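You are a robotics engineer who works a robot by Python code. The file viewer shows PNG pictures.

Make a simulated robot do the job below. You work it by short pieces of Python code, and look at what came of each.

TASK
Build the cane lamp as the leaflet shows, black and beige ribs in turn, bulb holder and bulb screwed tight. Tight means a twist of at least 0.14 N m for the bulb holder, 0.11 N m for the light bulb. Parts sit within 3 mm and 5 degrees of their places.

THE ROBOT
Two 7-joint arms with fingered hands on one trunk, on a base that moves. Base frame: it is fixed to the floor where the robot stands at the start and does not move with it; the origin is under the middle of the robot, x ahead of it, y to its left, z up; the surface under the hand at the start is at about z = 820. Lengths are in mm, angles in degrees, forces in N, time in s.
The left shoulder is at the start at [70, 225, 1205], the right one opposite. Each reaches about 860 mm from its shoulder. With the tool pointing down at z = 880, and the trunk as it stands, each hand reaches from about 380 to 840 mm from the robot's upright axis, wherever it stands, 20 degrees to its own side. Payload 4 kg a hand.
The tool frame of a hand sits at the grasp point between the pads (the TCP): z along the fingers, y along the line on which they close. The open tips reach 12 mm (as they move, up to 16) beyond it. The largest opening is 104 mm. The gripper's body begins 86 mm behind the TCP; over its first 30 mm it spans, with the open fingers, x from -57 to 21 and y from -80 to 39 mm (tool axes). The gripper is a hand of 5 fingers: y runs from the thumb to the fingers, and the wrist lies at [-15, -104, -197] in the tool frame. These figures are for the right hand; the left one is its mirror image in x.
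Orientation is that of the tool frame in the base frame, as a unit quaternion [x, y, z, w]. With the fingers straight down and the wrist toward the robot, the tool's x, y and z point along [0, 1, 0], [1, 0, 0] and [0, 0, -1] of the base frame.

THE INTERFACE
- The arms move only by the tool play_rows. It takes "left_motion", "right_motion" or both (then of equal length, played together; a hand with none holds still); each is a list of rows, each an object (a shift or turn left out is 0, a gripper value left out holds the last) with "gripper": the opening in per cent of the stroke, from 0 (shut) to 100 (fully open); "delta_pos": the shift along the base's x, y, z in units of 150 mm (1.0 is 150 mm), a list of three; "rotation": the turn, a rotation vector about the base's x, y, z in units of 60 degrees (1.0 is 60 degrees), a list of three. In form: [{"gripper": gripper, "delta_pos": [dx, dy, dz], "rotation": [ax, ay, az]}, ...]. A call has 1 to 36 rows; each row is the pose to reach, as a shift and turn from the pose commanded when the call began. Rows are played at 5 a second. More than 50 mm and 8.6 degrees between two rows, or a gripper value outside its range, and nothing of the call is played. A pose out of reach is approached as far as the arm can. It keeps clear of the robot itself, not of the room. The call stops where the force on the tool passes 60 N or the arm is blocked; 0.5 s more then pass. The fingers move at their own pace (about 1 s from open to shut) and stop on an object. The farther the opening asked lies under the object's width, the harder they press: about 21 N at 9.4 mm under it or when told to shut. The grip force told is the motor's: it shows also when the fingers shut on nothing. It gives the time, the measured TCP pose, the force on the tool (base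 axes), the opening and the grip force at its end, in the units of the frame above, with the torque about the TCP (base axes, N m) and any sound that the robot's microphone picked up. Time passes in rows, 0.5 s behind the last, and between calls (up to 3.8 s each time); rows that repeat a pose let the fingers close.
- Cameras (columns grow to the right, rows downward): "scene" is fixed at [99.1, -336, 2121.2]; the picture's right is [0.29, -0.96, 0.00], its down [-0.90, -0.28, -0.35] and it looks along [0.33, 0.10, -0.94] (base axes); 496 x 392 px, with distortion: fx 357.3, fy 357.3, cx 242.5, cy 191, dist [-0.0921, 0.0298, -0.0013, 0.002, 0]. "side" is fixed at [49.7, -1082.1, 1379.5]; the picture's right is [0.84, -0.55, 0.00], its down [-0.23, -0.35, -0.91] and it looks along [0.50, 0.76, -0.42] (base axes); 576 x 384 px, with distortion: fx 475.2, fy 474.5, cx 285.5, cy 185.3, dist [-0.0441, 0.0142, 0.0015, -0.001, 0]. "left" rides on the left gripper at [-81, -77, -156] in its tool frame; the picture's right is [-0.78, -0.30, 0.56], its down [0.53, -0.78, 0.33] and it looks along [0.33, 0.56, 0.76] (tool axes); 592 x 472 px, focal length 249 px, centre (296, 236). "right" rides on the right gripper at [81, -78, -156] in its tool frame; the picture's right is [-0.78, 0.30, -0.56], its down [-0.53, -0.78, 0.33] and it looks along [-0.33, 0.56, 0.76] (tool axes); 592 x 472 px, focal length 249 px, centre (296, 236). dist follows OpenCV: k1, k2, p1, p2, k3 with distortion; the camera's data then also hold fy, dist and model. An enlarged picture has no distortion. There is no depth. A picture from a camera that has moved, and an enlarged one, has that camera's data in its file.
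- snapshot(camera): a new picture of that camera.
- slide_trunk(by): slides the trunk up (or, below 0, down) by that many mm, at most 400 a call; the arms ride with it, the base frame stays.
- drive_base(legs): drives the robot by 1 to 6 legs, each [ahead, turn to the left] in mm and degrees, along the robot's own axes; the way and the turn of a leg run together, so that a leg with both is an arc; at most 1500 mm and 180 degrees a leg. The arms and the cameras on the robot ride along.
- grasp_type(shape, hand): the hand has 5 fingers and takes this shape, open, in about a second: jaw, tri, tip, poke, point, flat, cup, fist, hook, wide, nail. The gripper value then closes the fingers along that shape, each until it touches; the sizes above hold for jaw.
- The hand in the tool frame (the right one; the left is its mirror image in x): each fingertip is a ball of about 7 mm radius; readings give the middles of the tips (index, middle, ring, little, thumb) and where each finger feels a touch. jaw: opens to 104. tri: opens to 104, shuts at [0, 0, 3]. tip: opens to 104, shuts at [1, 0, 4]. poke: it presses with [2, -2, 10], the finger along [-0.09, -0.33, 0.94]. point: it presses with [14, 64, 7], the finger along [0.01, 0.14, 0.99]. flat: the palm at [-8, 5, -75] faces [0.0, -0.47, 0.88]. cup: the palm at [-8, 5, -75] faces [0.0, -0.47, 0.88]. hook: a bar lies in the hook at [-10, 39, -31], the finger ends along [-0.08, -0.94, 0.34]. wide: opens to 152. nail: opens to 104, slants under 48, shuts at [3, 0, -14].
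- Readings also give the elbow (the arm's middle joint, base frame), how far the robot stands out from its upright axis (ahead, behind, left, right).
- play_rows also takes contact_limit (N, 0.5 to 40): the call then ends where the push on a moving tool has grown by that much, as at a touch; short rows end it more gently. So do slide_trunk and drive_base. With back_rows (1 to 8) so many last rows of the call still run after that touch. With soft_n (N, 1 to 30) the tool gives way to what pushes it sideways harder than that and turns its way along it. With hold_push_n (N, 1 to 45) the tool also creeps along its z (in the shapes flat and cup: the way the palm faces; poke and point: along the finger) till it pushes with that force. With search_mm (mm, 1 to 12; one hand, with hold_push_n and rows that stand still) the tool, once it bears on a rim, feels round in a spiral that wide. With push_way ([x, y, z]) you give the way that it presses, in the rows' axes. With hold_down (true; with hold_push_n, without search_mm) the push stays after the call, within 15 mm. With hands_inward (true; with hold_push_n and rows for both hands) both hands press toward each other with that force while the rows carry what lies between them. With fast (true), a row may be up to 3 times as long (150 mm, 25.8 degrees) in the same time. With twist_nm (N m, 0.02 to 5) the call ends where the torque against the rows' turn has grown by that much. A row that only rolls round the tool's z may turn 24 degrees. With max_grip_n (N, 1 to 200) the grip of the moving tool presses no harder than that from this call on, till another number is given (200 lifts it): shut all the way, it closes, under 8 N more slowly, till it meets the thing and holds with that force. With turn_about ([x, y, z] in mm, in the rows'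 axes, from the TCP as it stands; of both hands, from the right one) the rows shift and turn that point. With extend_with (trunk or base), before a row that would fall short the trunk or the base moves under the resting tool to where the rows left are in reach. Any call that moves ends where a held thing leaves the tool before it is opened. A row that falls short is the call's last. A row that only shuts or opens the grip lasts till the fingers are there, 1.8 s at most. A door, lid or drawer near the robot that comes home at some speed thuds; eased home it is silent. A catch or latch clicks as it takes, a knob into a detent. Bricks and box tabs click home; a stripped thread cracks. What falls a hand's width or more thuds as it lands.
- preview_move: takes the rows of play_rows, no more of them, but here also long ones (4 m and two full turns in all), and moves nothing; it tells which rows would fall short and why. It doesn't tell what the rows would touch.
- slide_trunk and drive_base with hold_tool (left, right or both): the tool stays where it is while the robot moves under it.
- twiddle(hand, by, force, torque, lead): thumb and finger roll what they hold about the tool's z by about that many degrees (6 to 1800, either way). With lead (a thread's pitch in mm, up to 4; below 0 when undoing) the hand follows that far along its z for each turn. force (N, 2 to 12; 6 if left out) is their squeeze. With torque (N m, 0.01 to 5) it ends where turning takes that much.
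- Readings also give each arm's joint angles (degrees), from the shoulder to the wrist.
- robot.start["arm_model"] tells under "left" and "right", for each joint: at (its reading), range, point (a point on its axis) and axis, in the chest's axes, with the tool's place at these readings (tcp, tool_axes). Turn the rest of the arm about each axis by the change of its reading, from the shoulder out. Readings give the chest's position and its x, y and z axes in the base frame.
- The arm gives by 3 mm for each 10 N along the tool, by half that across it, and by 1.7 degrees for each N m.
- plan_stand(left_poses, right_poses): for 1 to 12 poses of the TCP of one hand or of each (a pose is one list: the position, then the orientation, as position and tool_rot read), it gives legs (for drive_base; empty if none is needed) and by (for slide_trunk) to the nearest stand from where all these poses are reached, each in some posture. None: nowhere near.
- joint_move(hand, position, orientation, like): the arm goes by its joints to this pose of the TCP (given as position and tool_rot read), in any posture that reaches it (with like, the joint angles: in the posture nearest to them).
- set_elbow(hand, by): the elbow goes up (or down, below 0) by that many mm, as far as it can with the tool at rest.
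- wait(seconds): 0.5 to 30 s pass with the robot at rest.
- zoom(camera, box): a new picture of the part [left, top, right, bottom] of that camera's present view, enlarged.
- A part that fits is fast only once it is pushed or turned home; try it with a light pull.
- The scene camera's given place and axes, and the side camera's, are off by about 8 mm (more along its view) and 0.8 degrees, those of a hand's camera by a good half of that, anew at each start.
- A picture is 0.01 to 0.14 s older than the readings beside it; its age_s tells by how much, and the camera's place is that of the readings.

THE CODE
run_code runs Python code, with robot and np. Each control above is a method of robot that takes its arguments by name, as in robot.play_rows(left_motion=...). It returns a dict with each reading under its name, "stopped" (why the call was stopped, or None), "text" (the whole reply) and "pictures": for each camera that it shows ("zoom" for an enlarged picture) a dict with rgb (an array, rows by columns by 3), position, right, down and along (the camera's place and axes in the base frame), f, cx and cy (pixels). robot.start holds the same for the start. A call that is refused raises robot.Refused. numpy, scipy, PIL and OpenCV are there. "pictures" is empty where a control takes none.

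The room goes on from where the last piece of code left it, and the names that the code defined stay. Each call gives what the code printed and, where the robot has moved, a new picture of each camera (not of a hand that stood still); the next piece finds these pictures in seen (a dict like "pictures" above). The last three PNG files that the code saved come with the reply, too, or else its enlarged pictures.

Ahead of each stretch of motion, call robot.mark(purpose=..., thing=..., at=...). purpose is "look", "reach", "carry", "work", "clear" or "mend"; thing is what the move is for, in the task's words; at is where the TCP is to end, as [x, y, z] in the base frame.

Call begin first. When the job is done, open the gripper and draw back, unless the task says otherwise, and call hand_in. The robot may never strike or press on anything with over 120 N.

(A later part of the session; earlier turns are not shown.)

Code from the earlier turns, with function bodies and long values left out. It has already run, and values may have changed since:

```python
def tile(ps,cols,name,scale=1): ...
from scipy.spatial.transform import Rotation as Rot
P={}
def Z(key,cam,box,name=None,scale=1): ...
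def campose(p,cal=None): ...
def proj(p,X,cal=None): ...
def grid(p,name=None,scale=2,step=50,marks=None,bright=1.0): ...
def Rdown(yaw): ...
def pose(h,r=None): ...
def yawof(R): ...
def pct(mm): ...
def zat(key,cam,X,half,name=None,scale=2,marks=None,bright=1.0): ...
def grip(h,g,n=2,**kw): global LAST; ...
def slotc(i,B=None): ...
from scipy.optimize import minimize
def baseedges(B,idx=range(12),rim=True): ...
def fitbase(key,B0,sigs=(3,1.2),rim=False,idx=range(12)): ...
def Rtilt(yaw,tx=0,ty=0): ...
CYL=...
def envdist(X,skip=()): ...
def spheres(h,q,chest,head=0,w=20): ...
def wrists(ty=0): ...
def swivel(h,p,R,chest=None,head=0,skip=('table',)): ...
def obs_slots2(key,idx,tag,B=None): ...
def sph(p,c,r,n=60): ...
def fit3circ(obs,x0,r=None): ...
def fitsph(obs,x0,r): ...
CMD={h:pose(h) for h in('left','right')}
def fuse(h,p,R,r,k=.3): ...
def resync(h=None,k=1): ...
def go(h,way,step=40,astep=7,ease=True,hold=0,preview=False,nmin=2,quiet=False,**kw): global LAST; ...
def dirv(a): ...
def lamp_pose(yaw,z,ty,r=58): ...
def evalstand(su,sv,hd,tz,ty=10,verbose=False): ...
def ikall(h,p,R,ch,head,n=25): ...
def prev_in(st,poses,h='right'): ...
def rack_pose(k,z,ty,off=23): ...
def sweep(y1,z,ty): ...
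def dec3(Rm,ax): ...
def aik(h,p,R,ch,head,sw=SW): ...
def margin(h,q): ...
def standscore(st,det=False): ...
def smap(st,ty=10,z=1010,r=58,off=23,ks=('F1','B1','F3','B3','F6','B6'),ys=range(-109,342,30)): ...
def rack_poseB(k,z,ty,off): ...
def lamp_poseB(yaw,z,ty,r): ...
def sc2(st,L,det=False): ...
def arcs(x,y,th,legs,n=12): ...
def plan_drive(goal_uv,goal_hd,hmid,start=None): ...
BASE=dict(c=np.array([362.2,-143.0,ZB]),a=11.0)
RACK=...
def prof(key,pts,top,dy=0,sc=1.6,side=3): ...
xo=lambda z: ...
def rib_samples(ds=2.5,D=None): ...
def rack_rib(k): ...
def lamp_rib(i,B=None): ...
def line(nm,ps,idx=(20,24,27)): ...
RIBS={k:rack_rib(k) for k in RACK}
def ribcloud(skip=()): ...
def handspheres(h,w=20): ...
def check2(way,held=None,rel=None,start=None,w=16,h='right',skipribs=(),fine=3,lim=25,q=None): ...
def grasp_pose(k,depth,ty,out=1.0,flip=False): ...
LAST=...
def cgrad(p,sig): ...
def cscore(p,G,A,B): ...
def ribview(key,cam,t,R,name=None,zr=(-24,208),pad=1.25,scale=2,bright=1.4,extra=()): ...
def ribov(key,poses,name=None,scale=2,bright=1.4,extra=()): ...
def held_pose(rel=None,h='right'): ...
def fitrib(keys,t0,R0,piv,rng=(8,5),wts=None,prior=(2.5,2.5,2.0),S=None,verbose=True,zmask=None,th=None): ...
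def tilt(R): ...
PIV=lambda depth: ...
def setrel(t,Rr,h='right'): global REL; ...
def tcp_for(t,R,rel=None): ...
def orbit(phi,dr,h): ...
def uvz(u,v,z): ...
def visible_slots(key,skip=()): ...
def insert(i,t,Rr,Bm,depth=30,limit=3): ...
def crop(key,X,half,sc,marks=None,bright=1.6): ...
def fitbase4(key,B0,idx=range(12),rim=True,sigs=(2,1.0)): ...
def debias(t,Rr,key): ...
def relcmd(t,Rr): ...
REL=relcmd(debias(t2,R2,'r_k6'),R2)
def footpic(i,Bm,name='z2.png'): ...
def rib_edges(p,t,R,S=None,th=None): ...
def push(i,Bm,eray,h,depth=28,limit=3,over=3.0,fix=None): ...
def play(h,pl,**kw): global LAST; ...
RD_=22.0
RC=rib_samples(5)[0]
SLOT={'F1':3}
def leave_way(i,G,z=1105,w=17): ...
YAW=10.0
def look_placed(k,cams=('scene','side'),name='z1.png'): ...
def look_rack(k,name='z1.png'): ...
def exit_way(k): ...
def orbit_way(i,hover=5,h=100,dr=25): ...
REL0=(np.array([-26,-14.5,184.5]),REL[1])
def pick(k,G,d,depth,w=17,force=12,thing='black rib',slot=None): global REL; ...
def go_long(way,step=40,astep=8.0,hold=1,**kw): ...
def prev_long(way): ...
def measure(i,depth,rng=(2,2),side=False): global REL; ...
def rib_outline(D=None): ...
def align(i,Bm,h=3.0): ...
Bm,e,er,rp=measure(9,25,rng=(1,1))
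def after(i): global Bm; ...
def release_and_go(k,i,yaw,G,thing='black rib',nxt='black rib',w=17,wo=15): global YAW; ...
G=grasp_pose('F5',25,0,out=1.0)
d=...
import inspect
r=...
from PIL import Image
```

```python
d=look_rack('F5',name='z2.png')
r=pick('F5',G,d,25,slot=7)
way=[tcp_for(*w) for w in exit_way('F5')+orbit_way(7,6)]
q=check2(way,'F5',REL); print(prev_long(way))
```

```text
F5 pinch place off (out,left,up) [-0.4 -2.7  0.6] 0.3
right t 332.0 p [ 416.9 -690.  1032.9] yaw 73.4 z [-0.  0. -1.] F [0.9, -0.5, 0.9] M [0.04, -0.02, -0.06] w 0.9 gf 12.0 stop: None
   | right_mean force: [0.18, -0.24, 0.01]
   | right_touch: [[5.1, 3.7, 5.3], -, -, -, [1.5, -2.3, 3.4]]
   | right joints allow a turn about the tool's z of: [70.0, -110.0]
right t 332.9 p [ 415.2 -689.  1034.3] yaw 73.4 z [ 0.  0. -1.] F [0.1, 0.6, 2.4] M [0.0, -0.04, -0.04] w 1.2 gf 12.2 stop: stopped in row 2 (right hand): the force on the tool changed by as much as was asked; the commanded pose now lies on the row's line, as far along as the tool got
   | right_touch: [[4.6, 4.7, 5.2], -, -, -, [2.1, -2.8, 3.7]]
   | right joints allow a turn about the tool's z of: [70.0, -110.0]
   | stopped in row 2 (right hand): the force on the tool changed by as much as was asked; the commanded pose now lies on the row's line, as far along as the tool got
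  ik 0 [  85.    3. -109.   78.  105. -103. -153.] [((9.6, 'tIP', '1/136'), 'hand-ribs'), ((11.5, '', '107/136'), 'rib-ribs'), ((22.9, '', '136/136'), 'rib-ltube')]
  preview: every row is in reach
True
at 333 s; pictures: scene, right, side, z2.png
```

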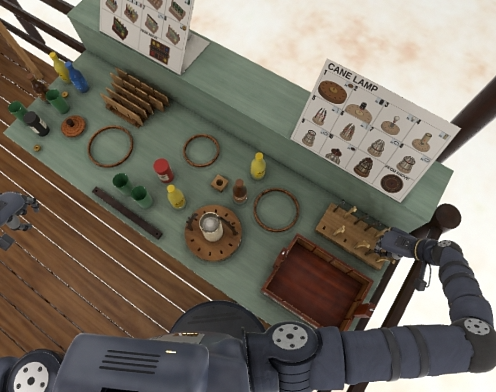

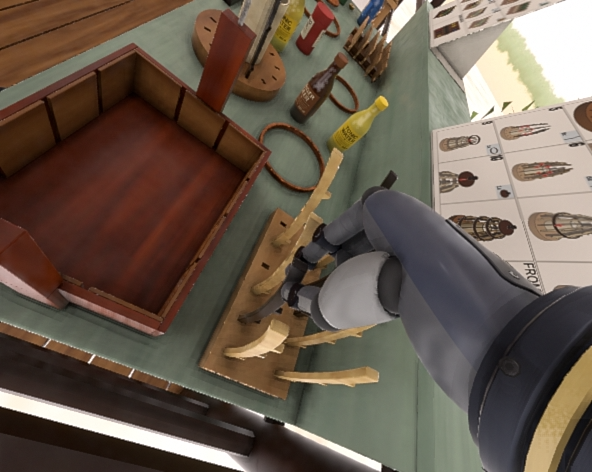

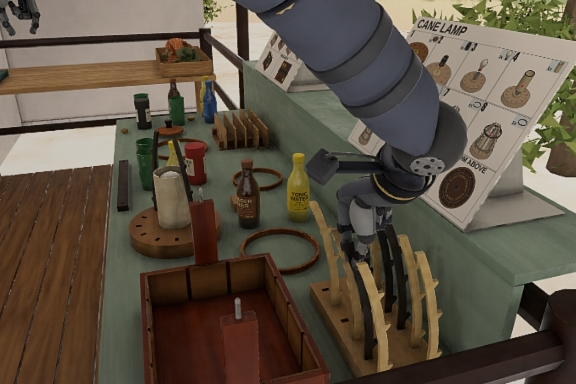

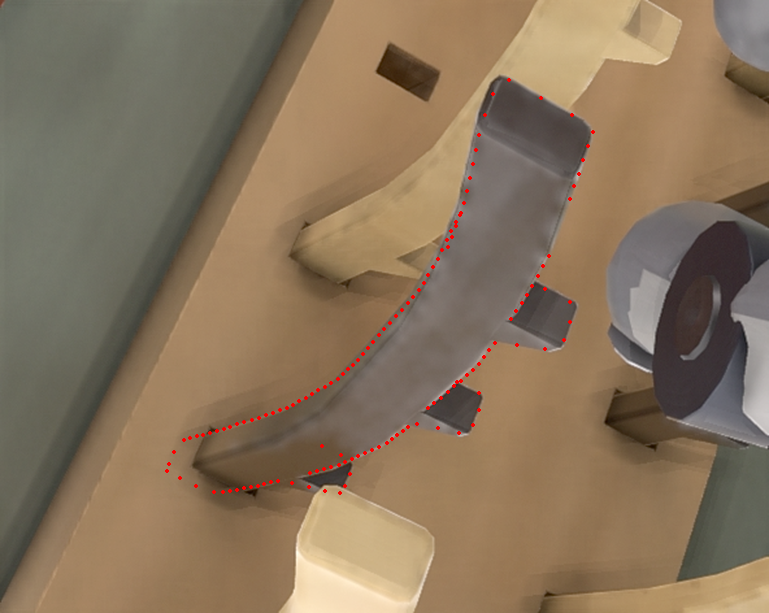

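```python
t_,R_=RIBS['F5']
a=zat('a','right',pose('right')[0],45,bright=1.5,scale=1.2)
b=zat('b','side',pose('right')[0],25,bright=1.8,scale=1.2)
c=zat('c','side',t_+[0,0,20],25,bright=1.8,scale=1.2)
e=zat('e','right',t_+[0,0,20],45,bright=1.5,scale=1.2)
tile([a,b,c,e],2,'z1.png')
print(LAST['text'])
```

```text
time: 332.9
left_position: [168.3, 259.0, 1254.9]
left_tool_rot: [0.686, 0.727, 0.0, -0.001]
left_wrist_force: [0.1, 0.0, 1.1]
left_moment: [0.02, 0.03, -0.01]
left_grip_width: 31.0
left_grasp_force: 0.1
left_shape: tip
left_fingertips: [[0.2, 21.2, 3.8], [8.8, -4.4, -46.7], [23.8, -7.0, -56.4], [36.8, -8.4, -60.6], [0.3, -22.5, 3.4]]
left_joint angles: [81.0, 92.4, -75.0, 120.3, 87.7, -58.5, 9.3]
left_elbow: [-243.0, 272.8, 1423.2]
right_position: [415.2, -689.0, 1034.3]
right_tool_rot: [0.144, 0.99, 0.001, 0.0]
right_wrist_force: [0.1, 0.6, 2.4]
right_moment: [0.0, -0.04, -0.04]
right_grip_width: 1.2
right_grasp_force: 12.2
right_shape: tip
right_fingertips: [[5.0, 8.1, 5.1], [-9.2, -3.2, -57.9], [-24.4, -4.9, -66.1], [-37.7, -6.1, -71.0], [2.0, -8.4, 3.4]]
right_touch: [[4.6, 4.7, 5.2], -, -, -, [2.1, -2.8, 3.7]]
right_joint angles: [42.1, 98.4, -89.7, 78.2, 161.0, -50.3, -113.2]
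right_elbow: [175.1, -756.0, 1444.5]
right joints allow a turn about the tool's z of: [70.0, -110.0]
trunk travel left (down, up): [-915.0, 25.0]
robot x, y, heading: [-91.1, -267.5, 23.6]
stands out: [499.0, 270.0, 621.0, 739.0]
chest position: [-93.0, -267.7, 1420.1]
chest axes: [[0.9168, 0.3994, 0.0], [-0.3994, 0.9168, -0.0004], [-0.0002, 0.0004, 1.0]]
stopped in row 2 (right hand): the force on the tool changed by as much as was asked; the commanded pose now lies on the row's line, as far along as the tool got
at 333 s; pictures: z1.png
```

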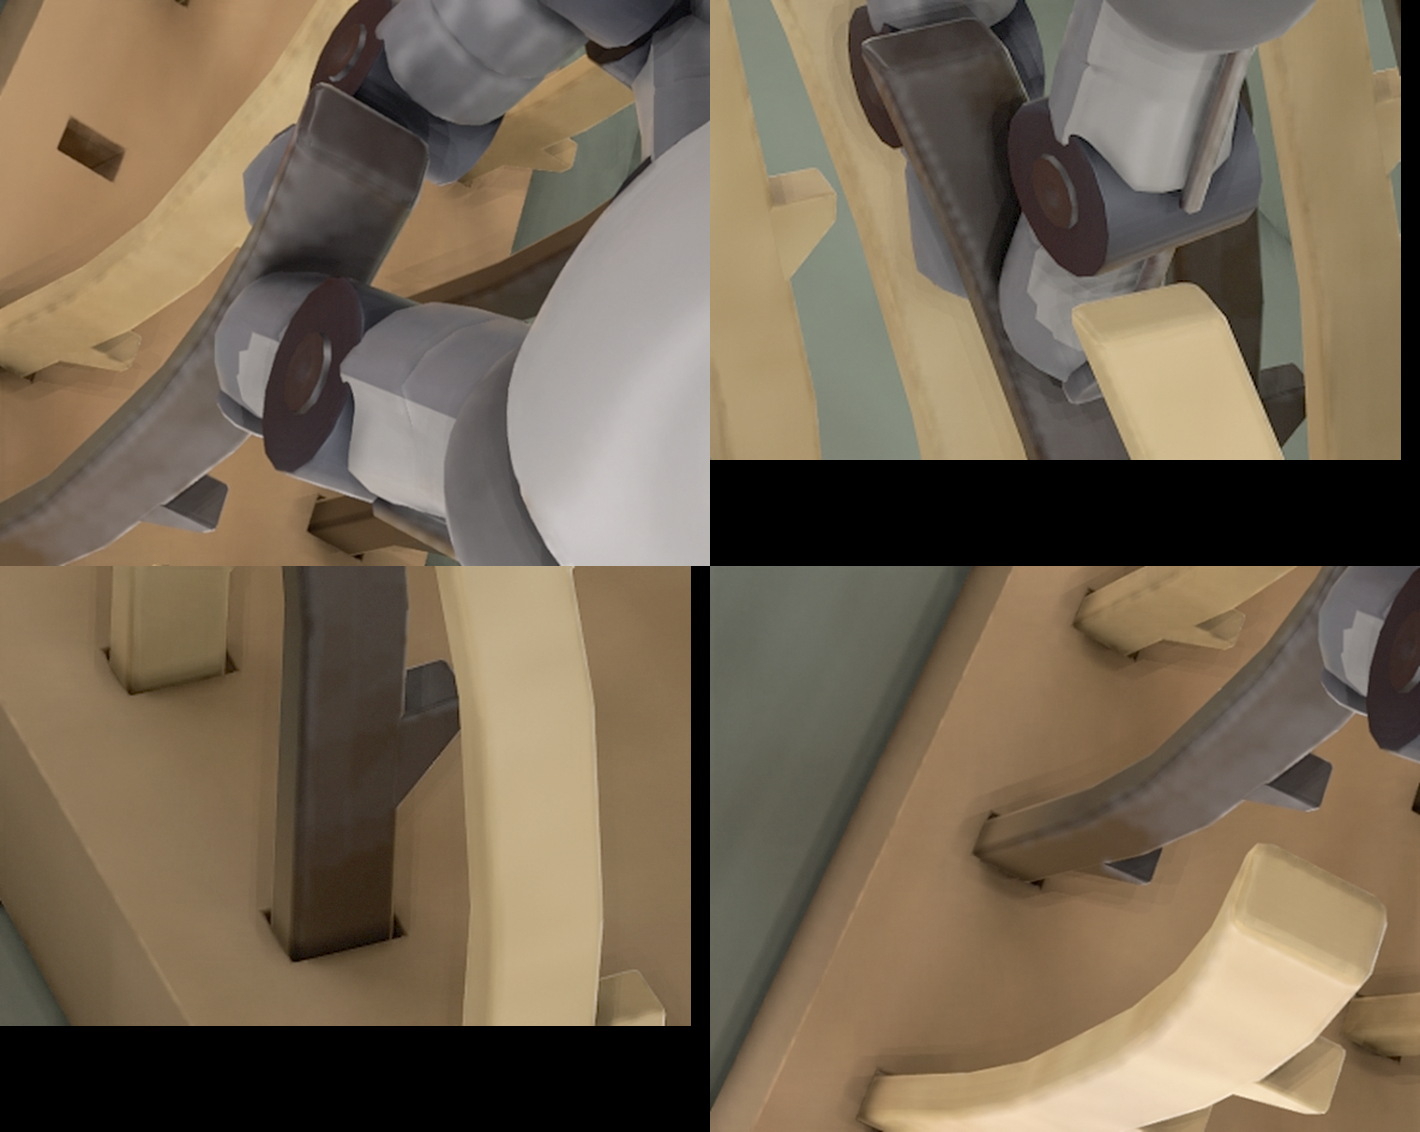

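```python
p,R=CMD['right']; print(p)
r=go('right',[(np.r_[p[:2],1032.7+32],R)],step=5,ease=False,contact_limit=10)
def inhand(depth):
    hp=held_pose(); ribview('m1','right',*hp,pad=1.45); ribview('m3','side',*hp,pad=1.2)
    t,Rr,sc=fitrib(['m1'],*hp,PIV(depth),rng=(8,5)); print('  in hand: lean',tilt(Rr),round(sc,2)); setrel(t,Rr); print('  foot in the tool frame',REL[0])
    tile([ribov('m1',[(t,Rr)],None,1.3,1.5),ribov('m3',[(t,Rr)],None,1.3,1.5)],2,'z1.png')
if not r['stopped']:
    inhand(25)
    way=[tcp_for(*w) for w in exit_way('F5')+orbit_way(7,6)]
    q=check2(way,'F5',REL); print(prev_long(way))
```

```text
[ 416.03 -689.35 1034.37]
right t 335.5 p [ 416.3 -690.2 1063. ] yaw 73.6 z [-0.  0. -1.] F [-0.2, 0.7, -0.5] M [0.0, 0.01, -0.02] w 0.7 gf 11.8 stop: None
   | right_touch: [[1.0, 2.8, 3.6], -, -, -, [0.1, -3.7, 2.8]]
   | right joints allow a turn about the tool's z of: [90.0, -110.0]
  fit [ 0.05 -0.99 -0.73 -1.07 -0.41  1.74] [np.float64(0.345), np.float64(0.345), np.float64(0.344)]
  in hand: lean [  0.94   0.05 -17.12] 0.35
  foot in the tool frame [-36.95  -0.71 184.29]
  ik 0 [  86.    3. -109.   79.  106. -104. -152.] [((11.5, '', '105/134'), 'rib-ribs'), ((22.3, 'ttip', '134/134'), 'hand-ribs'), ((22.9, '', '134/134'), 'rib-ltube')]
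  preview: every row is in reach
True
at 336 s; pictures: scene, right, side, z1.png
```

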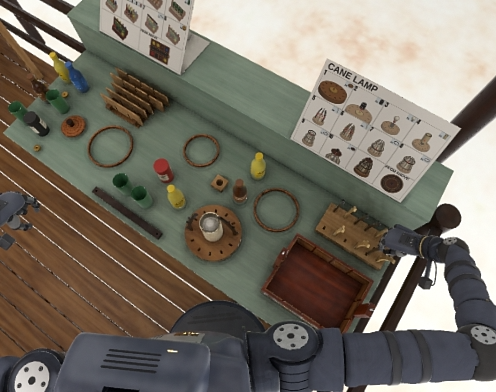

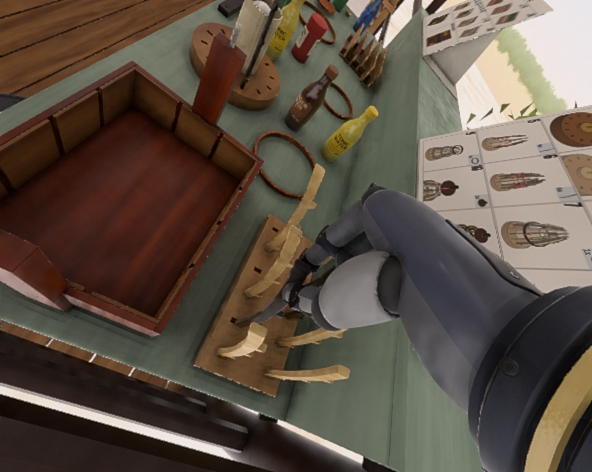

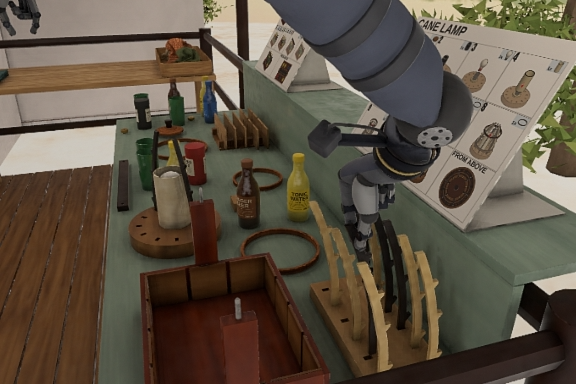

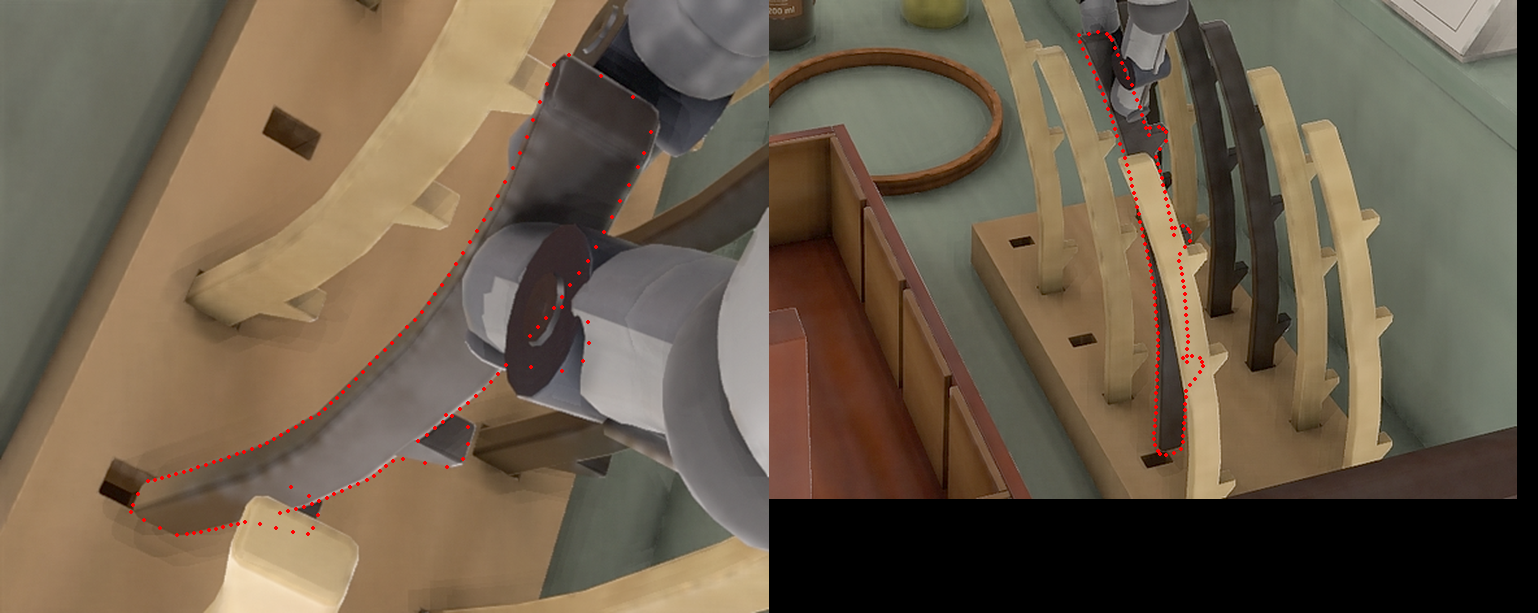

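```python
r=go_long(way); print(r['right_joint angles'])
Bm,e,er,rp=measure(7,25)
```

```text
right t 340.6 p [ 431.1 -127.7 1137.1] yaw 101.7 z [-0.02 -0.01 -1.  ] F [0.5, 0.6, -1.0] M [-0.01, -0.02, 0.01] w 0.7 gf 12.0 stop: None
   | right_touch: [[0.7, 2.5, 3.7], -, -, -, [0.4, -3.7, 3.2]]
   | right joints allow a turn about the tool's z of: [190.0, -140.0]
right t 345.4 p [ 318.3 -129.5 1064.9] yaw -108.3 z [ 0.02 -0.   -1.  ] F [0.0, -0.3, -0.7] M [-0.01, -0.04, -0.01] w 1.0 gf 12.3 stop: None
   | right_touch: [[2.4, 2.6, 4.0], -, -, -, [0.7, -4.0, 2.9]]
   | right joints allow a turn about the tool's z of: [140.0, -30.0]
[81.7, 3.3, -108.1, 77.0, 101.5, -103.5, -152.9]
  fit [-2.98  1.84  4.72 -0.71  1.9   0.69] [np.float64(0.248), np.float64(0.248), np.float64(0.174)]
  base [ 361.34 -145.1 ] 11.02 0.28 | fine [-1.2  0.3] | foot (out,left,up) [-9.86 -7.89  4.89] along sight [-8.46 -6.93] lean [ -2.03  -3.14 165.68] az wanted 161.0
at 345 s; pictures: scene, right, side, z1.png
```

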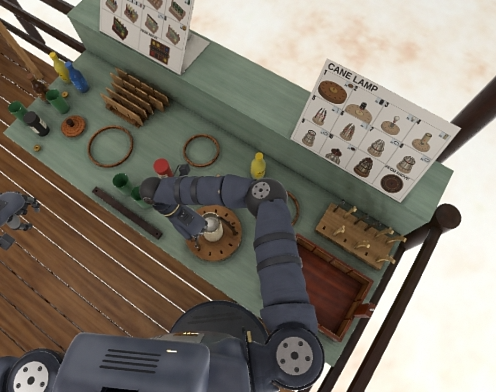

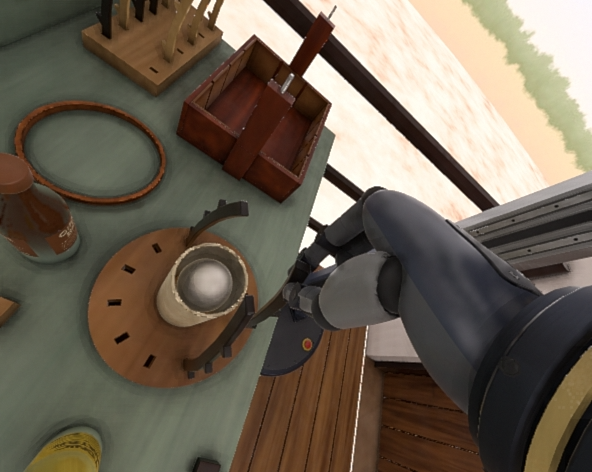

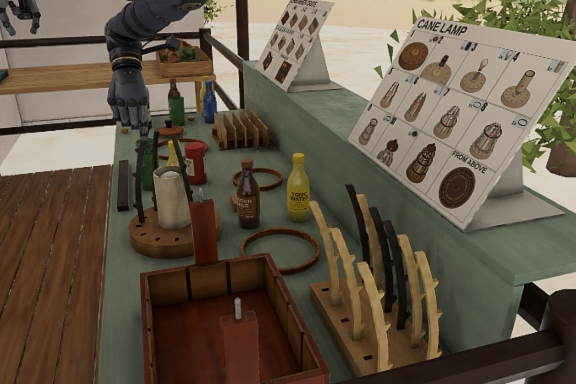

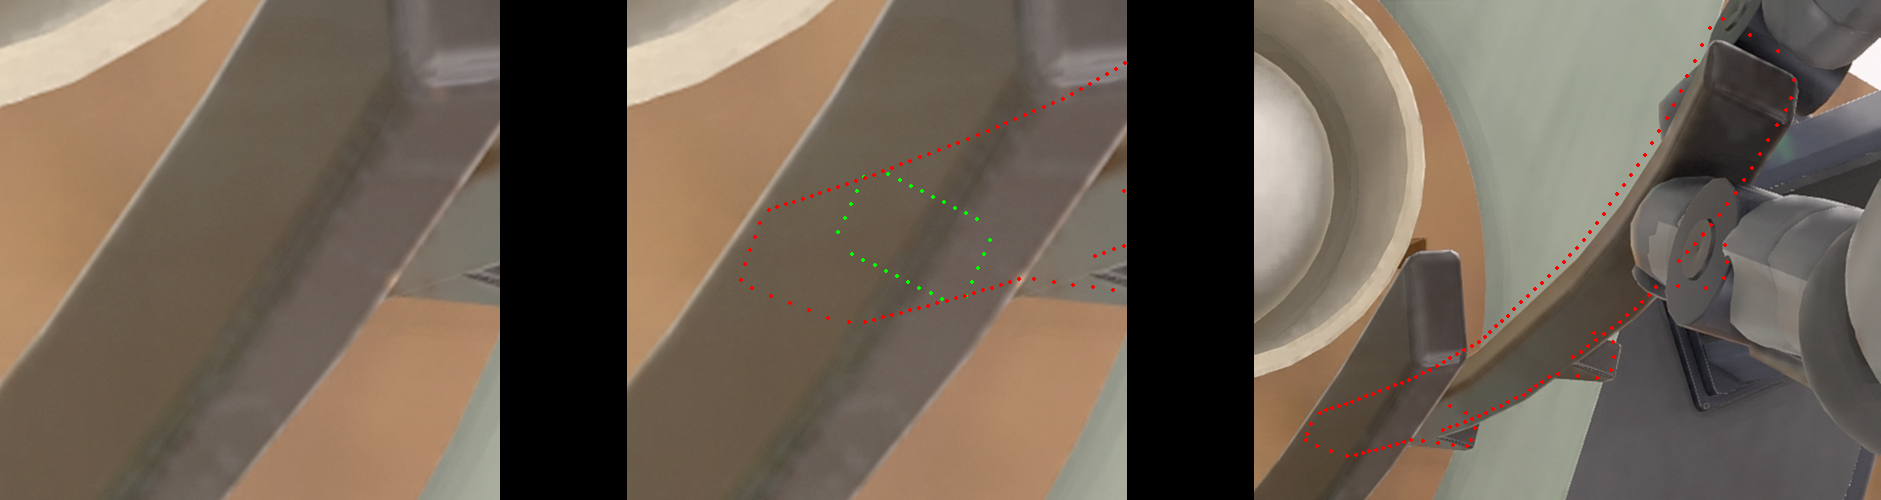

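```python
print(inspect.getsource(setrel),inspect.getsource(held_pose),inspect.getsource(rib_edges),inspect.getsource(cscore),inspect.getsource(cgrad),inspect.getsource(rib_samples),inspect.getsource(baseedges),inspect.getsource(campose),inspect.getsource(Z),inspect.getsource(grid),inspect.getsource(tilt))
s7=slotc(7)
ims=[zat('s7side','side',s7+[0,0,8],20,scale=1.3,bright=1.8),zat('s7scene','scene',s7+[0,0,8],20,scale=1.3,bright=1.8),zat('s7left','left',s7+[0,0,8],25,scale=1.2,bright=1.8),zat('s7r','right',s7+[0,0,8],45,scale=1.2,bright=1.8)]
tile(ims,2,'z1.png')
r=robot.snapshot(camera='left'); Image.fromarray(r['pictures']['left']['rgb']).save('z2.png')
```

```text
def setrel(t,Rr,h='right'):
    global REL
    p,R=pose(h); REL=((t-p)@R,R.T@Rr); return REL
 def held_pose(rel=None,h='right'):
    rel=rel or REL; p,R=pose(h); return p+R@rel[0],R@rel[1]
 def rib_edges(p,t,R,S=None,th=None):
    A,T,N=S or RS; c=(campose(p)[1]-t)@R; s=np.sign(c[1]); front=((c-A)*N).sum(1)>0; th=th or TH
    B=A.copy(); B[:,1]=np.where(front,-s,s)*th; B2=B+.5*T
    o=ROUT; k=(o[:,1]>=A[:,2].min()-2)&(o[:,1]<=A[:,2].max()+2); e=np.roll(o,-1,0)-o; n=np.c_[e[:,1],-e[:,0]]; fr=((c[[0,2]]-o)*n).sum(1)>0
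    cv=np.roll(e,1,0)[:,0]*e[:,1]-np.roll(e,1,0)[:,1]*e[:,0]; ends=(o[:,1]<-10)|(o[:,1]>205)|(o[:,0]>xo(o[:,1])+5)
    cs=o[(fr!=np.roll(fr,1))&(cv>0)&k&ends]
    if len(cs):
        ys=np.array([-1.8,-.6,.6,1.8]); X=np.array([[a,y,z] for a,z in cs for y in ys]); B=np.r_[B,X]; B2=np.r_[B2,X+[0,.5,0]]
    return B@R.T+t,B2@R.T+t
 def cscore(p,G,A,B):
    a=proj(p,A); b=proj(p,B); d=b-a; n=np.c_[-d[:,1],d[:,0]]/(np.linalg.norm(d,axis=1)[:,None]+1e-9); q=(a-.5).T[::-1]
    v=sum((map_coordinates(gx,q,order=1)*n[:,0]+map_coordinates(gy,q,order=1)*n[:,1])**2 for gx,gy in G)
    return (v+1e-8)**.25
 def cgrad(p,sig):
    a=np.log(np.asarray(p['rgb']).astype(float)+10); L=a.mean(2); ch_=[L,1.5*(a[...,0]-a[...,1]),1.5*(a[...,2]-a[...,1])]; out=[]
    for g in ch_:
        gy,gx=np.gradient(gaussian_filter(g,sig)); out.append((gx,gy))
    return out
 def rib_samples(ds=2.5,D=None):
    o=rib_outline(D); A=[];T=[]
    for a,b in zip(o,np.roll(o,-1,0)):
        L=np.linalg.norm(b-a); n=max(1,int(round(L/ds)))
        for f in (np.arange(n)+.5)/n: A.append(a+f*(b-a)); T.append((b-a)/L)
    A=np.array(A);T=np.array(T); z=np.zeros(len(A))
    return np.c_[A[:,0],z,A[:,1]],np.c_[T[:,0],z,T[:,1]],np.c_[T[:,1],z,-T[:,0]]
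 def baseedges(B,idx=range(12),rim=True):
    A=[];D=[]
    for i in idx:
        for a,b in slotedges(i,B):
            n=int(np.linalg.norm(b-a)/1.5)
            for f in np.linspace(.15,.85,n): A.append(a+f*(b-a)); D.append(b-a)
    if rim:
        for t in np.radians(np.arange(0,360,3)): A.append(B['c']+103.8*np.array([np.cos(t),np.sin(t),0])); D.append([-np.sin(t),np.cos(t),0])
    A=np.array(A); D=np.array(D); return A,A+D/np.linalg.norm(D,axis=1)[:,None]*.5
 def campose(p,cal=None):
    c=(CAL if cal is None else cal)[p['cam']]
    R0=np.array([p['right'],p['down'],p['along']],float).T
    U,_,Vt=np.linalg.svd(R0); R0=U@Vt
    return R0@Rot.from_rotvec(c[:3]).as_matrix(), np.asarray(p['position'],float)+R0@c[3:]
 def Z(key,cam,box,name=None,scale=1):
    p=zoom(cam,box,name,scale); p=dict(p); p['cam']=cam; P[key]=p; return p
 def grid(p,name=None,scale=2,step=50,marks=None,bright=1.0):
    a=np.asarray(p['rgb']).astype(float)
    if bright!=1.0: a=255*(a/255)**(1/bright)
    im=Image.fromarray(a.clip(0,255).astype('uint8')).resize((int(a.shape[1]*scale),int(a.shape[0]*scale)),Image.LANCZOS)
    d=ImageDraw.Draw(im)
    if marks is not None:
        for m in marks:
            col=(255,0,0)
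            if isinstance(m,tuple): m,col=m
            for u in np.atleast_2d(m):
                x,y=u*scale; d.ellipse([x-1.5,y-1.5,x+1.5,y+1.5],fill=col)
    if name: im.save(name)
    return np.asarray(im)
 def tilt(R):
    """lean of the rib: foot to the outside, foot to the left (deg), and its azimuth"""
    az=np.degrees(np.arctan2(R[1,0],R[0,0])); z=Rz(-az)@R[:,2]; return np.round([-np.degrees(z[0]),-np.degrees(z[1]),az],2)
at 345 s; pictures: z1.png, z2.png
```

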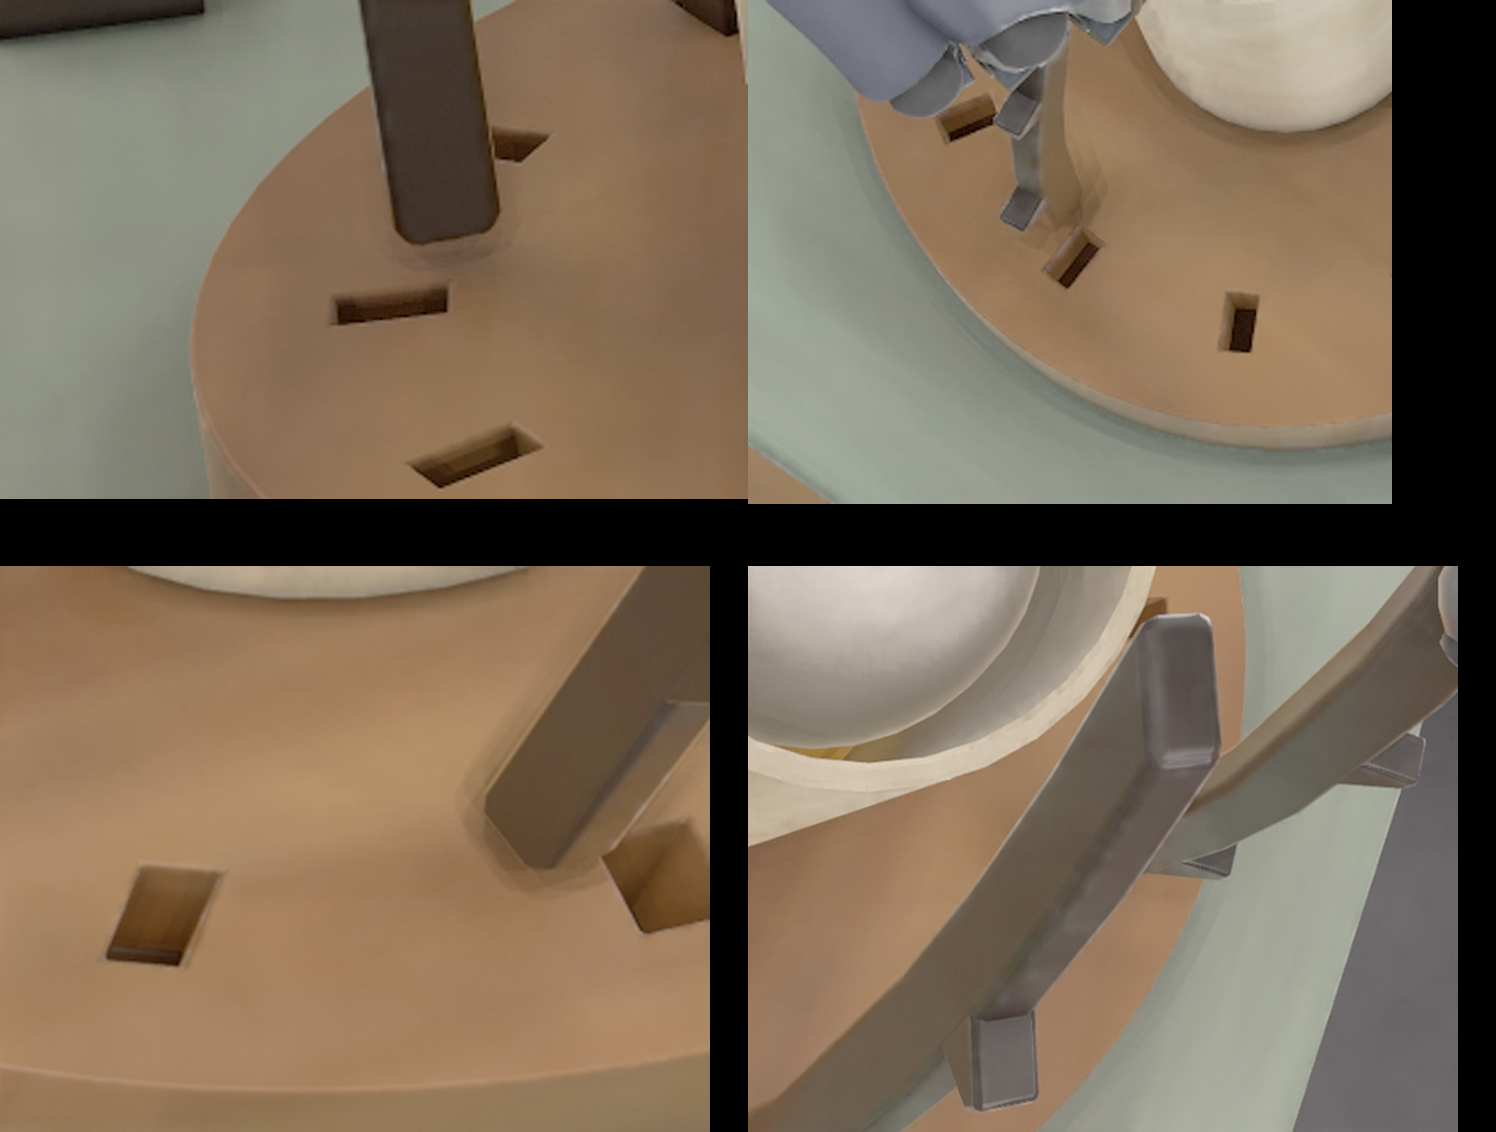

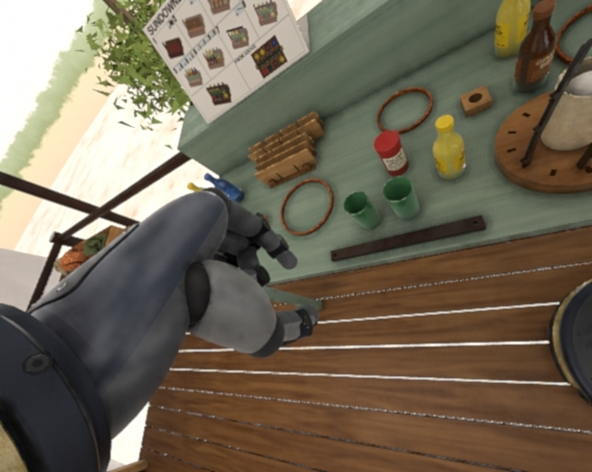

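```python
def occluders(held=None,hand=True,hp=None):
    X=[];r=[]
    for k in SLOT:
        t,R=RIBS[k]; X.append(RC@R.T+t); r.append(np.full(len(RC),5.2))
    for z in np.arange(862,975,12):
        X.append([[BASE['c'][0],BASE['c'][1],min(z,950)]]); r.append([33])
        a=np.radians(np.arange(0,360,15)); X.append(np.c_[BASE['c'][0]+31*np.cos(a),BASE['c'][1]+31*np.sin(a),np.full(len(a),z)]); r.append(np.full(len(a),6.5))
    for n in('G','Y','Y2'):
        c=CYL[n][0]
        for z in np.arange(840,985,15): X.append([[c[0],c[1],z]]); r.append([29 if z<925 else 16])
    for z in np.arange(850,1005,15):
        for u in(405,425,446): X.append([uvz(u,292,z)]); r.append([13])
    if hand:
        p,R=pose('right'); Xh,rh,n=handspheres('right',5); m=np.array([a not in('cam','stalk') for a in n]); X.append(Xh[m]@R.T+p); r.append(rh[m]+1)
    if hp is not None: X.append(RC@hp[1].T+hp[0]); r.append(np.full(len(RC),5.2))
    return np.concatenate(X),np.concatenate(r)
def visible(p,A,occ):
    c=campose(p)[1]; X,r=occ; d=A-c; L=np.linalg.norm(d,axis=1); d=d/L[:,None]; Y=X-c; s=d@Y.T; perp=np.sqrt(np.maximum((Y*Y).sum(1)[None]-s*s,0))
    hid=((perp<r[None])&(s<L[:,None]-r[None]*.5-2)&(s>40)).any(1); u=proj(p,A); H,W=p['rgb'].shape[:2]
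    return ~hid&(u[:,0]>4)&(u[:,0]<W-4)&(u[:,1]>4)&(u[:,1]<H-4)
def refcam(key,hp=None,rng=4.0,B=None,hand=True):
    """shift the picture's centre so that the base (slots, rim) and standing ribs lie on their edges"""
    p=P[key]; B=B or BASE; free=[i for i in range(12) if i not in SLOT.values()]; A,Bq=baseedges(B,free,True); w=np.r_[np.ones(len(A)-120),np.full(120,1.0)]
    m=visible(p,A,occluders(hand=hand,hp=hp)); A,Bq,w=A[m],Bq[m],w[m]; pxmm=p['f']/np.linalg.norm(campose(p)[1]-B['c']); cx,cy=p['cx'],p['cy']; q=dict(p)
    def f(x,G): q['cx']=cx+x[0]*pxmm; q['cy']=cy+x[1]*pxmm; return -(cscore(q,G,A,Bq)*w).mean()
    G=cgrad(p,max(1,.5*pxmm)); gr=np.arange(-rng,rng+.01,.5); x=np.array(min((f((a,b),G),a,b) for a in gr for b in gr)[1:])
    G=cgrad(p,max(1,.2*pxmm)); x=minimize(f,x,args=(G,),method='Nelder-Mead',options=dict(initial_simplex=x+np.r_[np.zeros((1,2)),np.eye(2)*.3],xatol=.01)).x
    s=-f(x,G); q['shift']=x; P[key]=q; return x,s,len(A)
def fitmulti(keys,t0,R0,piv,rng=(4,4),wts=None,prior=(2.5,2.5,2.),zr=None):
    piv=np.asarray(piv,float); wts=wts or [1]*len(keys); occ=occluders(); S=rib_samples(1.2)
    def ps(x):
        R=R0@Rot.from_rotvec(np.radians(x[:3])).as_matrix(); return t0+R0@(piv+x[3:6])-R@piv,R
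    def edges(x):
        t,R=ps(x); E=[]
        for k in keys:
            A,B=rib_edges(P[k],t,R,S); m=visible(P[k],A,occ)&(A[:,2]>BASE['c'][2]+.3); E.append(((A[m]-t)@R,(B[m]-t)@R))
        return E
    def mk(sigmm,E):
        Gs=[cgrad(P[k],max(.9,sigmm*P[k]['f']/np.linalg.norm(campose(P[k])[1]-t0))) for k in keys]
        def f(x):
            t,R=ps(x); s=sum(w*cscore(P[k],G,A@R.T+t,B@R.T+t).mean() for k,G,w,(A,B) in zip(keys,Gs,wts,E) if len(A)>8)/sum(wts)
            return -s*(1-.01*(np.sum((x[3:6]/prior)**2)+(x[2]/6)**2))
        return f
    x=np.zeros(6); f=mk(.8,edges(x)); c=sorted((f(np.array([a,b,0,0,0,0.])),a,b) for a in np.arange(-rng[0],rng[0]+.01,.4) for b in np.arange(-rng[1],rng[1]+.01,.4)); sn=[]; best=[]
    for v,a,b in c:
        if all(abs(a-a2)+abs(b-b2)>1.1 for a2,b2 in sn): sn.append((a,b))
        if len(sn)==3: break
    for a,b in sn:
        x=np.array([a,b,0,0,0,0.])
        for sg,sc in((.7,1),(.25,.4)):
            ff=mk(sg,edges(x)); x=minimize(ff,x,method='Nelder-Mead',options=dict(initial_simplex=x+np.r_[np.zeros((1,6)),np.diag([.4,.4,3,1,1,1])*sc],xatol=.02,fatol=2e-5,maxfev=700)).x
        best.append((ff(x),x))
    best.sort(key=lambda b:b[0]); x=best[0][1]; print('  fit',x.round(2),[round(float(-b[0]),3) for b in best]); return ps(x)
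def footov(key,t,R,i,size=460,mm=34,B=None):
    p=P[key]; ts,Rs=lamp_rib(i,B); u=proj(p,(ts+t-RD_*R[:,2])/2+[0,0,2]); pxmm=p['f']/np.linalg.norm(campose(p)[1]-ts); s=size/(mm*pxmm)
    q=dict(p); M=np.array([[s,0,size/2-s*u[0]],[0,s,size/2-s*u[1]]]); import cv2
    q['rgb']=cv2.warpAffine(np.ascontiguousarray(p['rgb']),M+np.array([[0,0,(s-1)/2],[0,0,(s-1)/2]]),(size,size),flags=cv2.INTER_CUBIC); q['f']=p['f']*s; q['fy']=q['f']; q['cx']=s*p['cx']+M[0,2]; q['cy']=s*p['cy']+M[1,2]
    A=rib_edges(q,t,R,rib_samples(1.5))[0]
    return grid(q,None,1,bright=1.8,marks=[(proj(q,baseedges(B or BASE,[i],False)[0]),(0,255,0)),proj(q,A)])
def measure3(i,depth,cams=('side','scene','left','right'),rng=(4,4),hp=None,name='z1.png'):
    hp=hp or held_pose(); ts,Rs=lamp_rib(i); keys=[]; wts=[]; fk_=[]
    for c in cams:
        k='f'+c; zat(k,c,ts+[0,0,10],{'side':30,'scene':24,'left':40,'right':60}[c]); x,s,n=refcam(k,hp); print('  ',c,'shift',x.round(2),round(s,2),n); keys.append(k); wts.append(1); fk_.append(k)
        k2='w'+c; ribview(k2,c,*hp,pad=1.25); P[k2]['cx']+=x[0]*P[k2]['f']/np.linalg.norm(campose(P[k2])[1]-BASE['c'])*(c!='right'); P[k2]['cy']+=x[1]*P[k2]['f']/np.linalg.norm(campose(P[k2])[1]-BASE['c'])*(c!='right')
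        if c in('side','right'): keys.append(k2); wts.append(.5)
    t,Rr=fitmulti(keys,*hp,PIV(depth),rng=rng,wts=wts); setrel(t,Rr); e=(t-RD_*Rr[:,2]-ts)@Rs
    print('  foot (out,left,up)',e.round(2),'lean',tilt(Rr),'az wanted %.1f'%tilt(Rs)[2])
    tile([footov(k,t,Rr,i) for k in fk_]+[ribov(k,[(t,Rr)],None,.8,1.5)[:460,:460] for k in keys if k[0]=='w'],3,name); return e,(t,Rr)
e,rp=measure3(7,25)
```

```text
side shift [ 0.09 -0.34] 0.49 122
   scene shift [-0.36 -0.06] 0.48 118
   left shift [-6.19  0.72] 0.35 70
   right shift [ 0.64 -1.83] 0.41 22
  fit [-2.14  0.04  6.24  0.42 -0.78 -1.61] [0.348, 0.348, 0.347]
  foot (out,left,up) [ -7.71 -10.43   3.56] lean [ -2.51  -5.03 171.91] az wanted 161.0
at 345 s; pictures: z1.png
```

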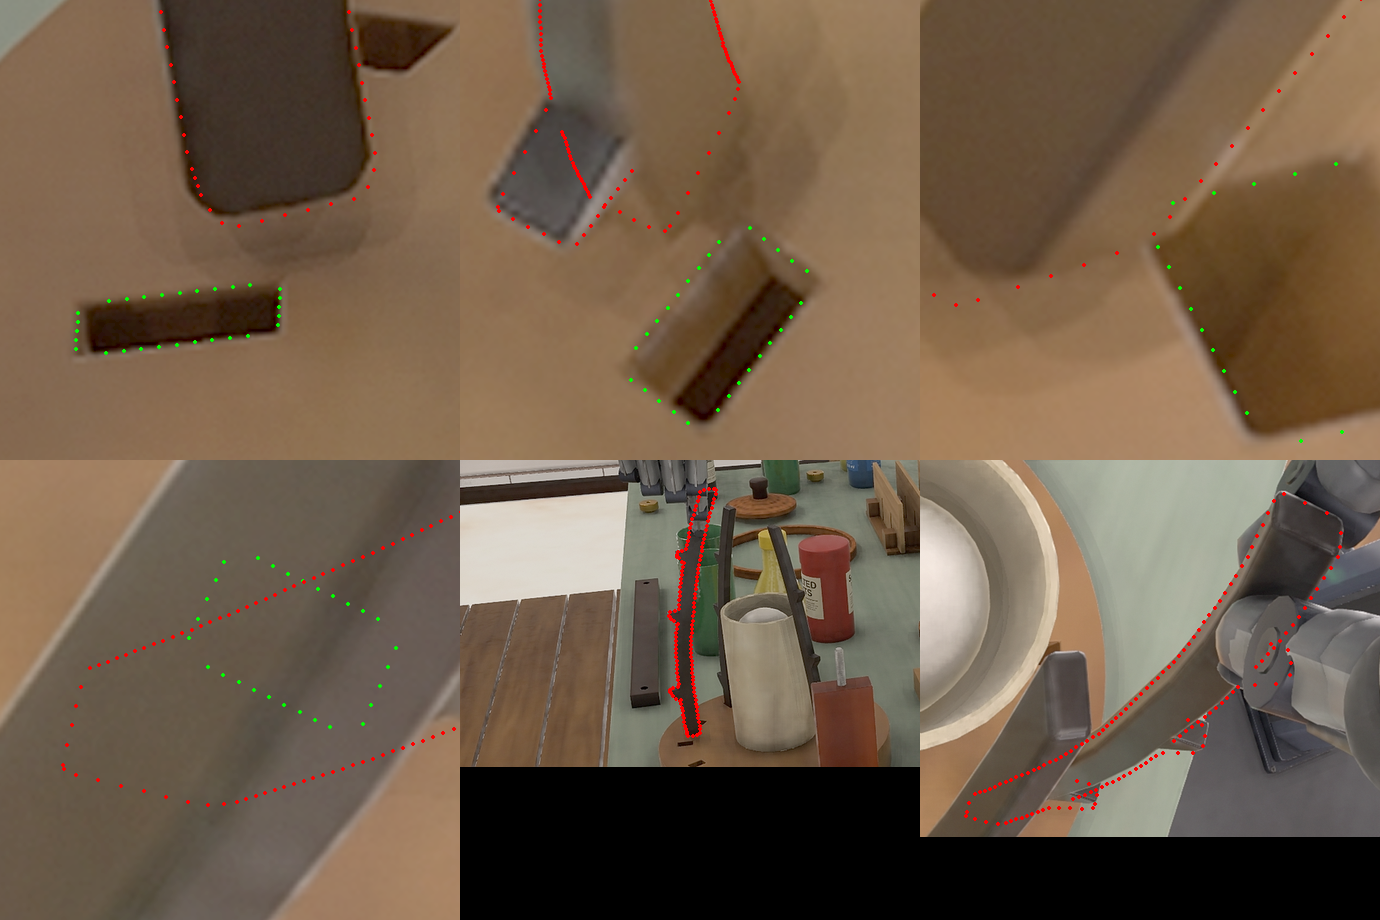

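```python
print(LAST['right_fingertips'],LAST['right_touch'])
print(REL[0],Rot.from_matrix(REL[1]@ (Rdown(90).T).T).as_rotvec(degrees=True))
print('normal in tool',REL[1][:,1])
e,rp=measure3(7,25,rng=(1,1))
a=zat('a','right',pose('right')[0],40,bright=1.5,scale=1.2,marks=[rib_edges(P['wright'],*rp)[0]])
b=zat('b','side',pose('right')[0],20,bright=1.8,scale=1.2)
c=zat('c','left',pose('right')[0],40,bright=1.8,scale=1.2)
tile([a,b,c],3,'z2.png')
look_placed('F3',cams=('side',),name='z3.png')
```

```text
[[3.1, 7.5, 4.6], [-9.2, -3.2, -57.9], [-25.8, -4.2, -65.8], [-37.7, -6.1, -71.0], [0.3, -8.9, 2.9]] [[2.4, 2.6, 4.0], None, None, None, [0.7, -4.0, 2.9]]
[-31.26  -9.26 186.01] [  5.05   0.93 -10.27]
normal in tool [0.18 0.98 0.09]
   side shift [ 0.09 -0.33] 0.5 123
   scene shift [-0.36 -0.04] 0.47 124
   left shift [-6.23  0.72] 0.35 70
   right shift [ 0.65 -1.83] 0.41 21
  fit [-0.03  0.03 -0.2   0.08  0.22  0.03] [0.357, 0.357, 0.356]
  foot (out,left,up) [ -7.73 -10.46   3.58] lean [ -2.52  -5.07 171.71] az wanted 161.0
F3 foot off [-0.   0.1  1.6] lean [ -0.11  -0.16 100.52] 0.42
at 345 s; pictures: z1.png, z3.png
```

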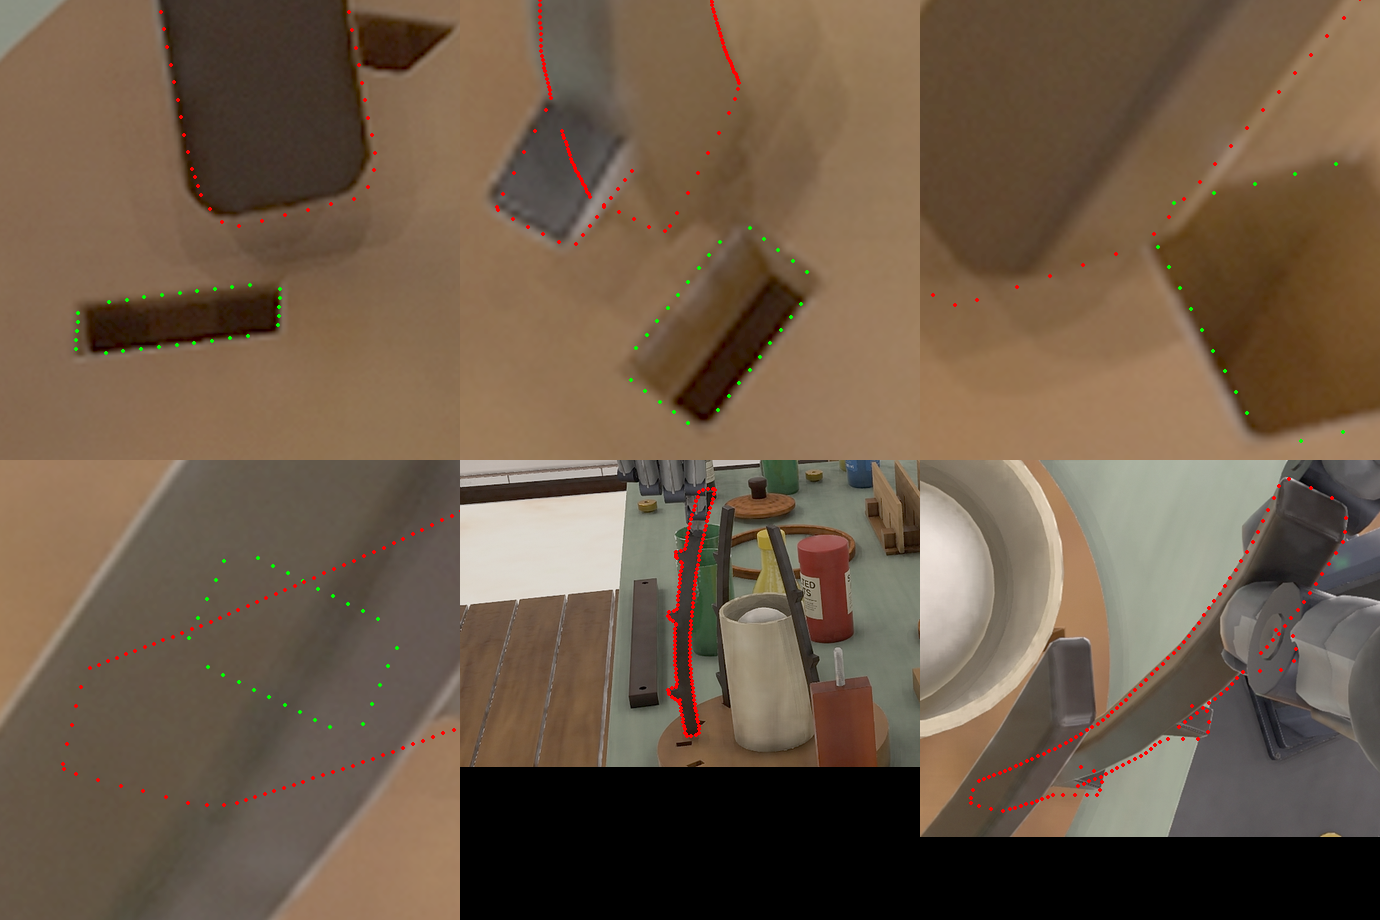

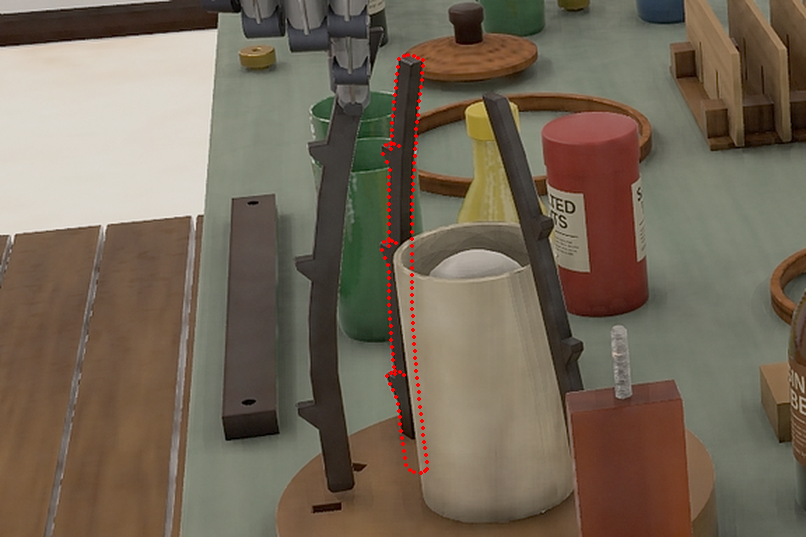

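```python
def pinchn(r=None):
    ft=np.array((r or LAST)['right_fingertips']); n=ft[0]-ft[4]; n/=np.linalg.norm(n); print('  tips',ft[0],ft[4],'normal',n.round(3)); return n
robot.mark(purpose='carry',thing='black rib',at=tcp_for(*lamp_rib(7))[0].tolist())
r=grip('right',0,2,max_grip_n=7); pinchn()
e,rp=measure3(7,25,cams=('side','scene','right'),rng=(4,4))
```

```text
right t 346.2 p [ 318.3 -129.4 1065.1] yaw -108.4 z [ 0.02  0.   -1.  ] F [-0.2, 0.5, -0.8] M [0.0, 0.0, 0.01] w 0.0 gf 7.6 stop: None
   | right_mean force: [0.24, -0.01, -0.29]
   | right_touch: [[0.8, 3.0, 4.1], -, -, -, [1.7, -4.3, 3.1]]
   | right joints allow a turn about the tool's z of: [140.0, -30.0]
  tips [1.  8.  5.2] [ 0.9 -9.5  2.7] normal [0.01 0.99 0.14]
   side shift [ 0.1  -0.33] 0.5 122
   scene shift [-0.34 -0.04] 0.47 124
   right shift [ 0.8  -2.01] 0.42 21
  fit [ 0.14 -0.65 -2.53 -0.23 -1.51 -0.36] [0.36, 0.36, 0.36]
  foot (out,left,up) [ -5.11 -13.23   4.03] lean [ -1.65  -5.13 169.12] az wanted 161.0
at 346 s; pictures: scene, side, z1.png
```

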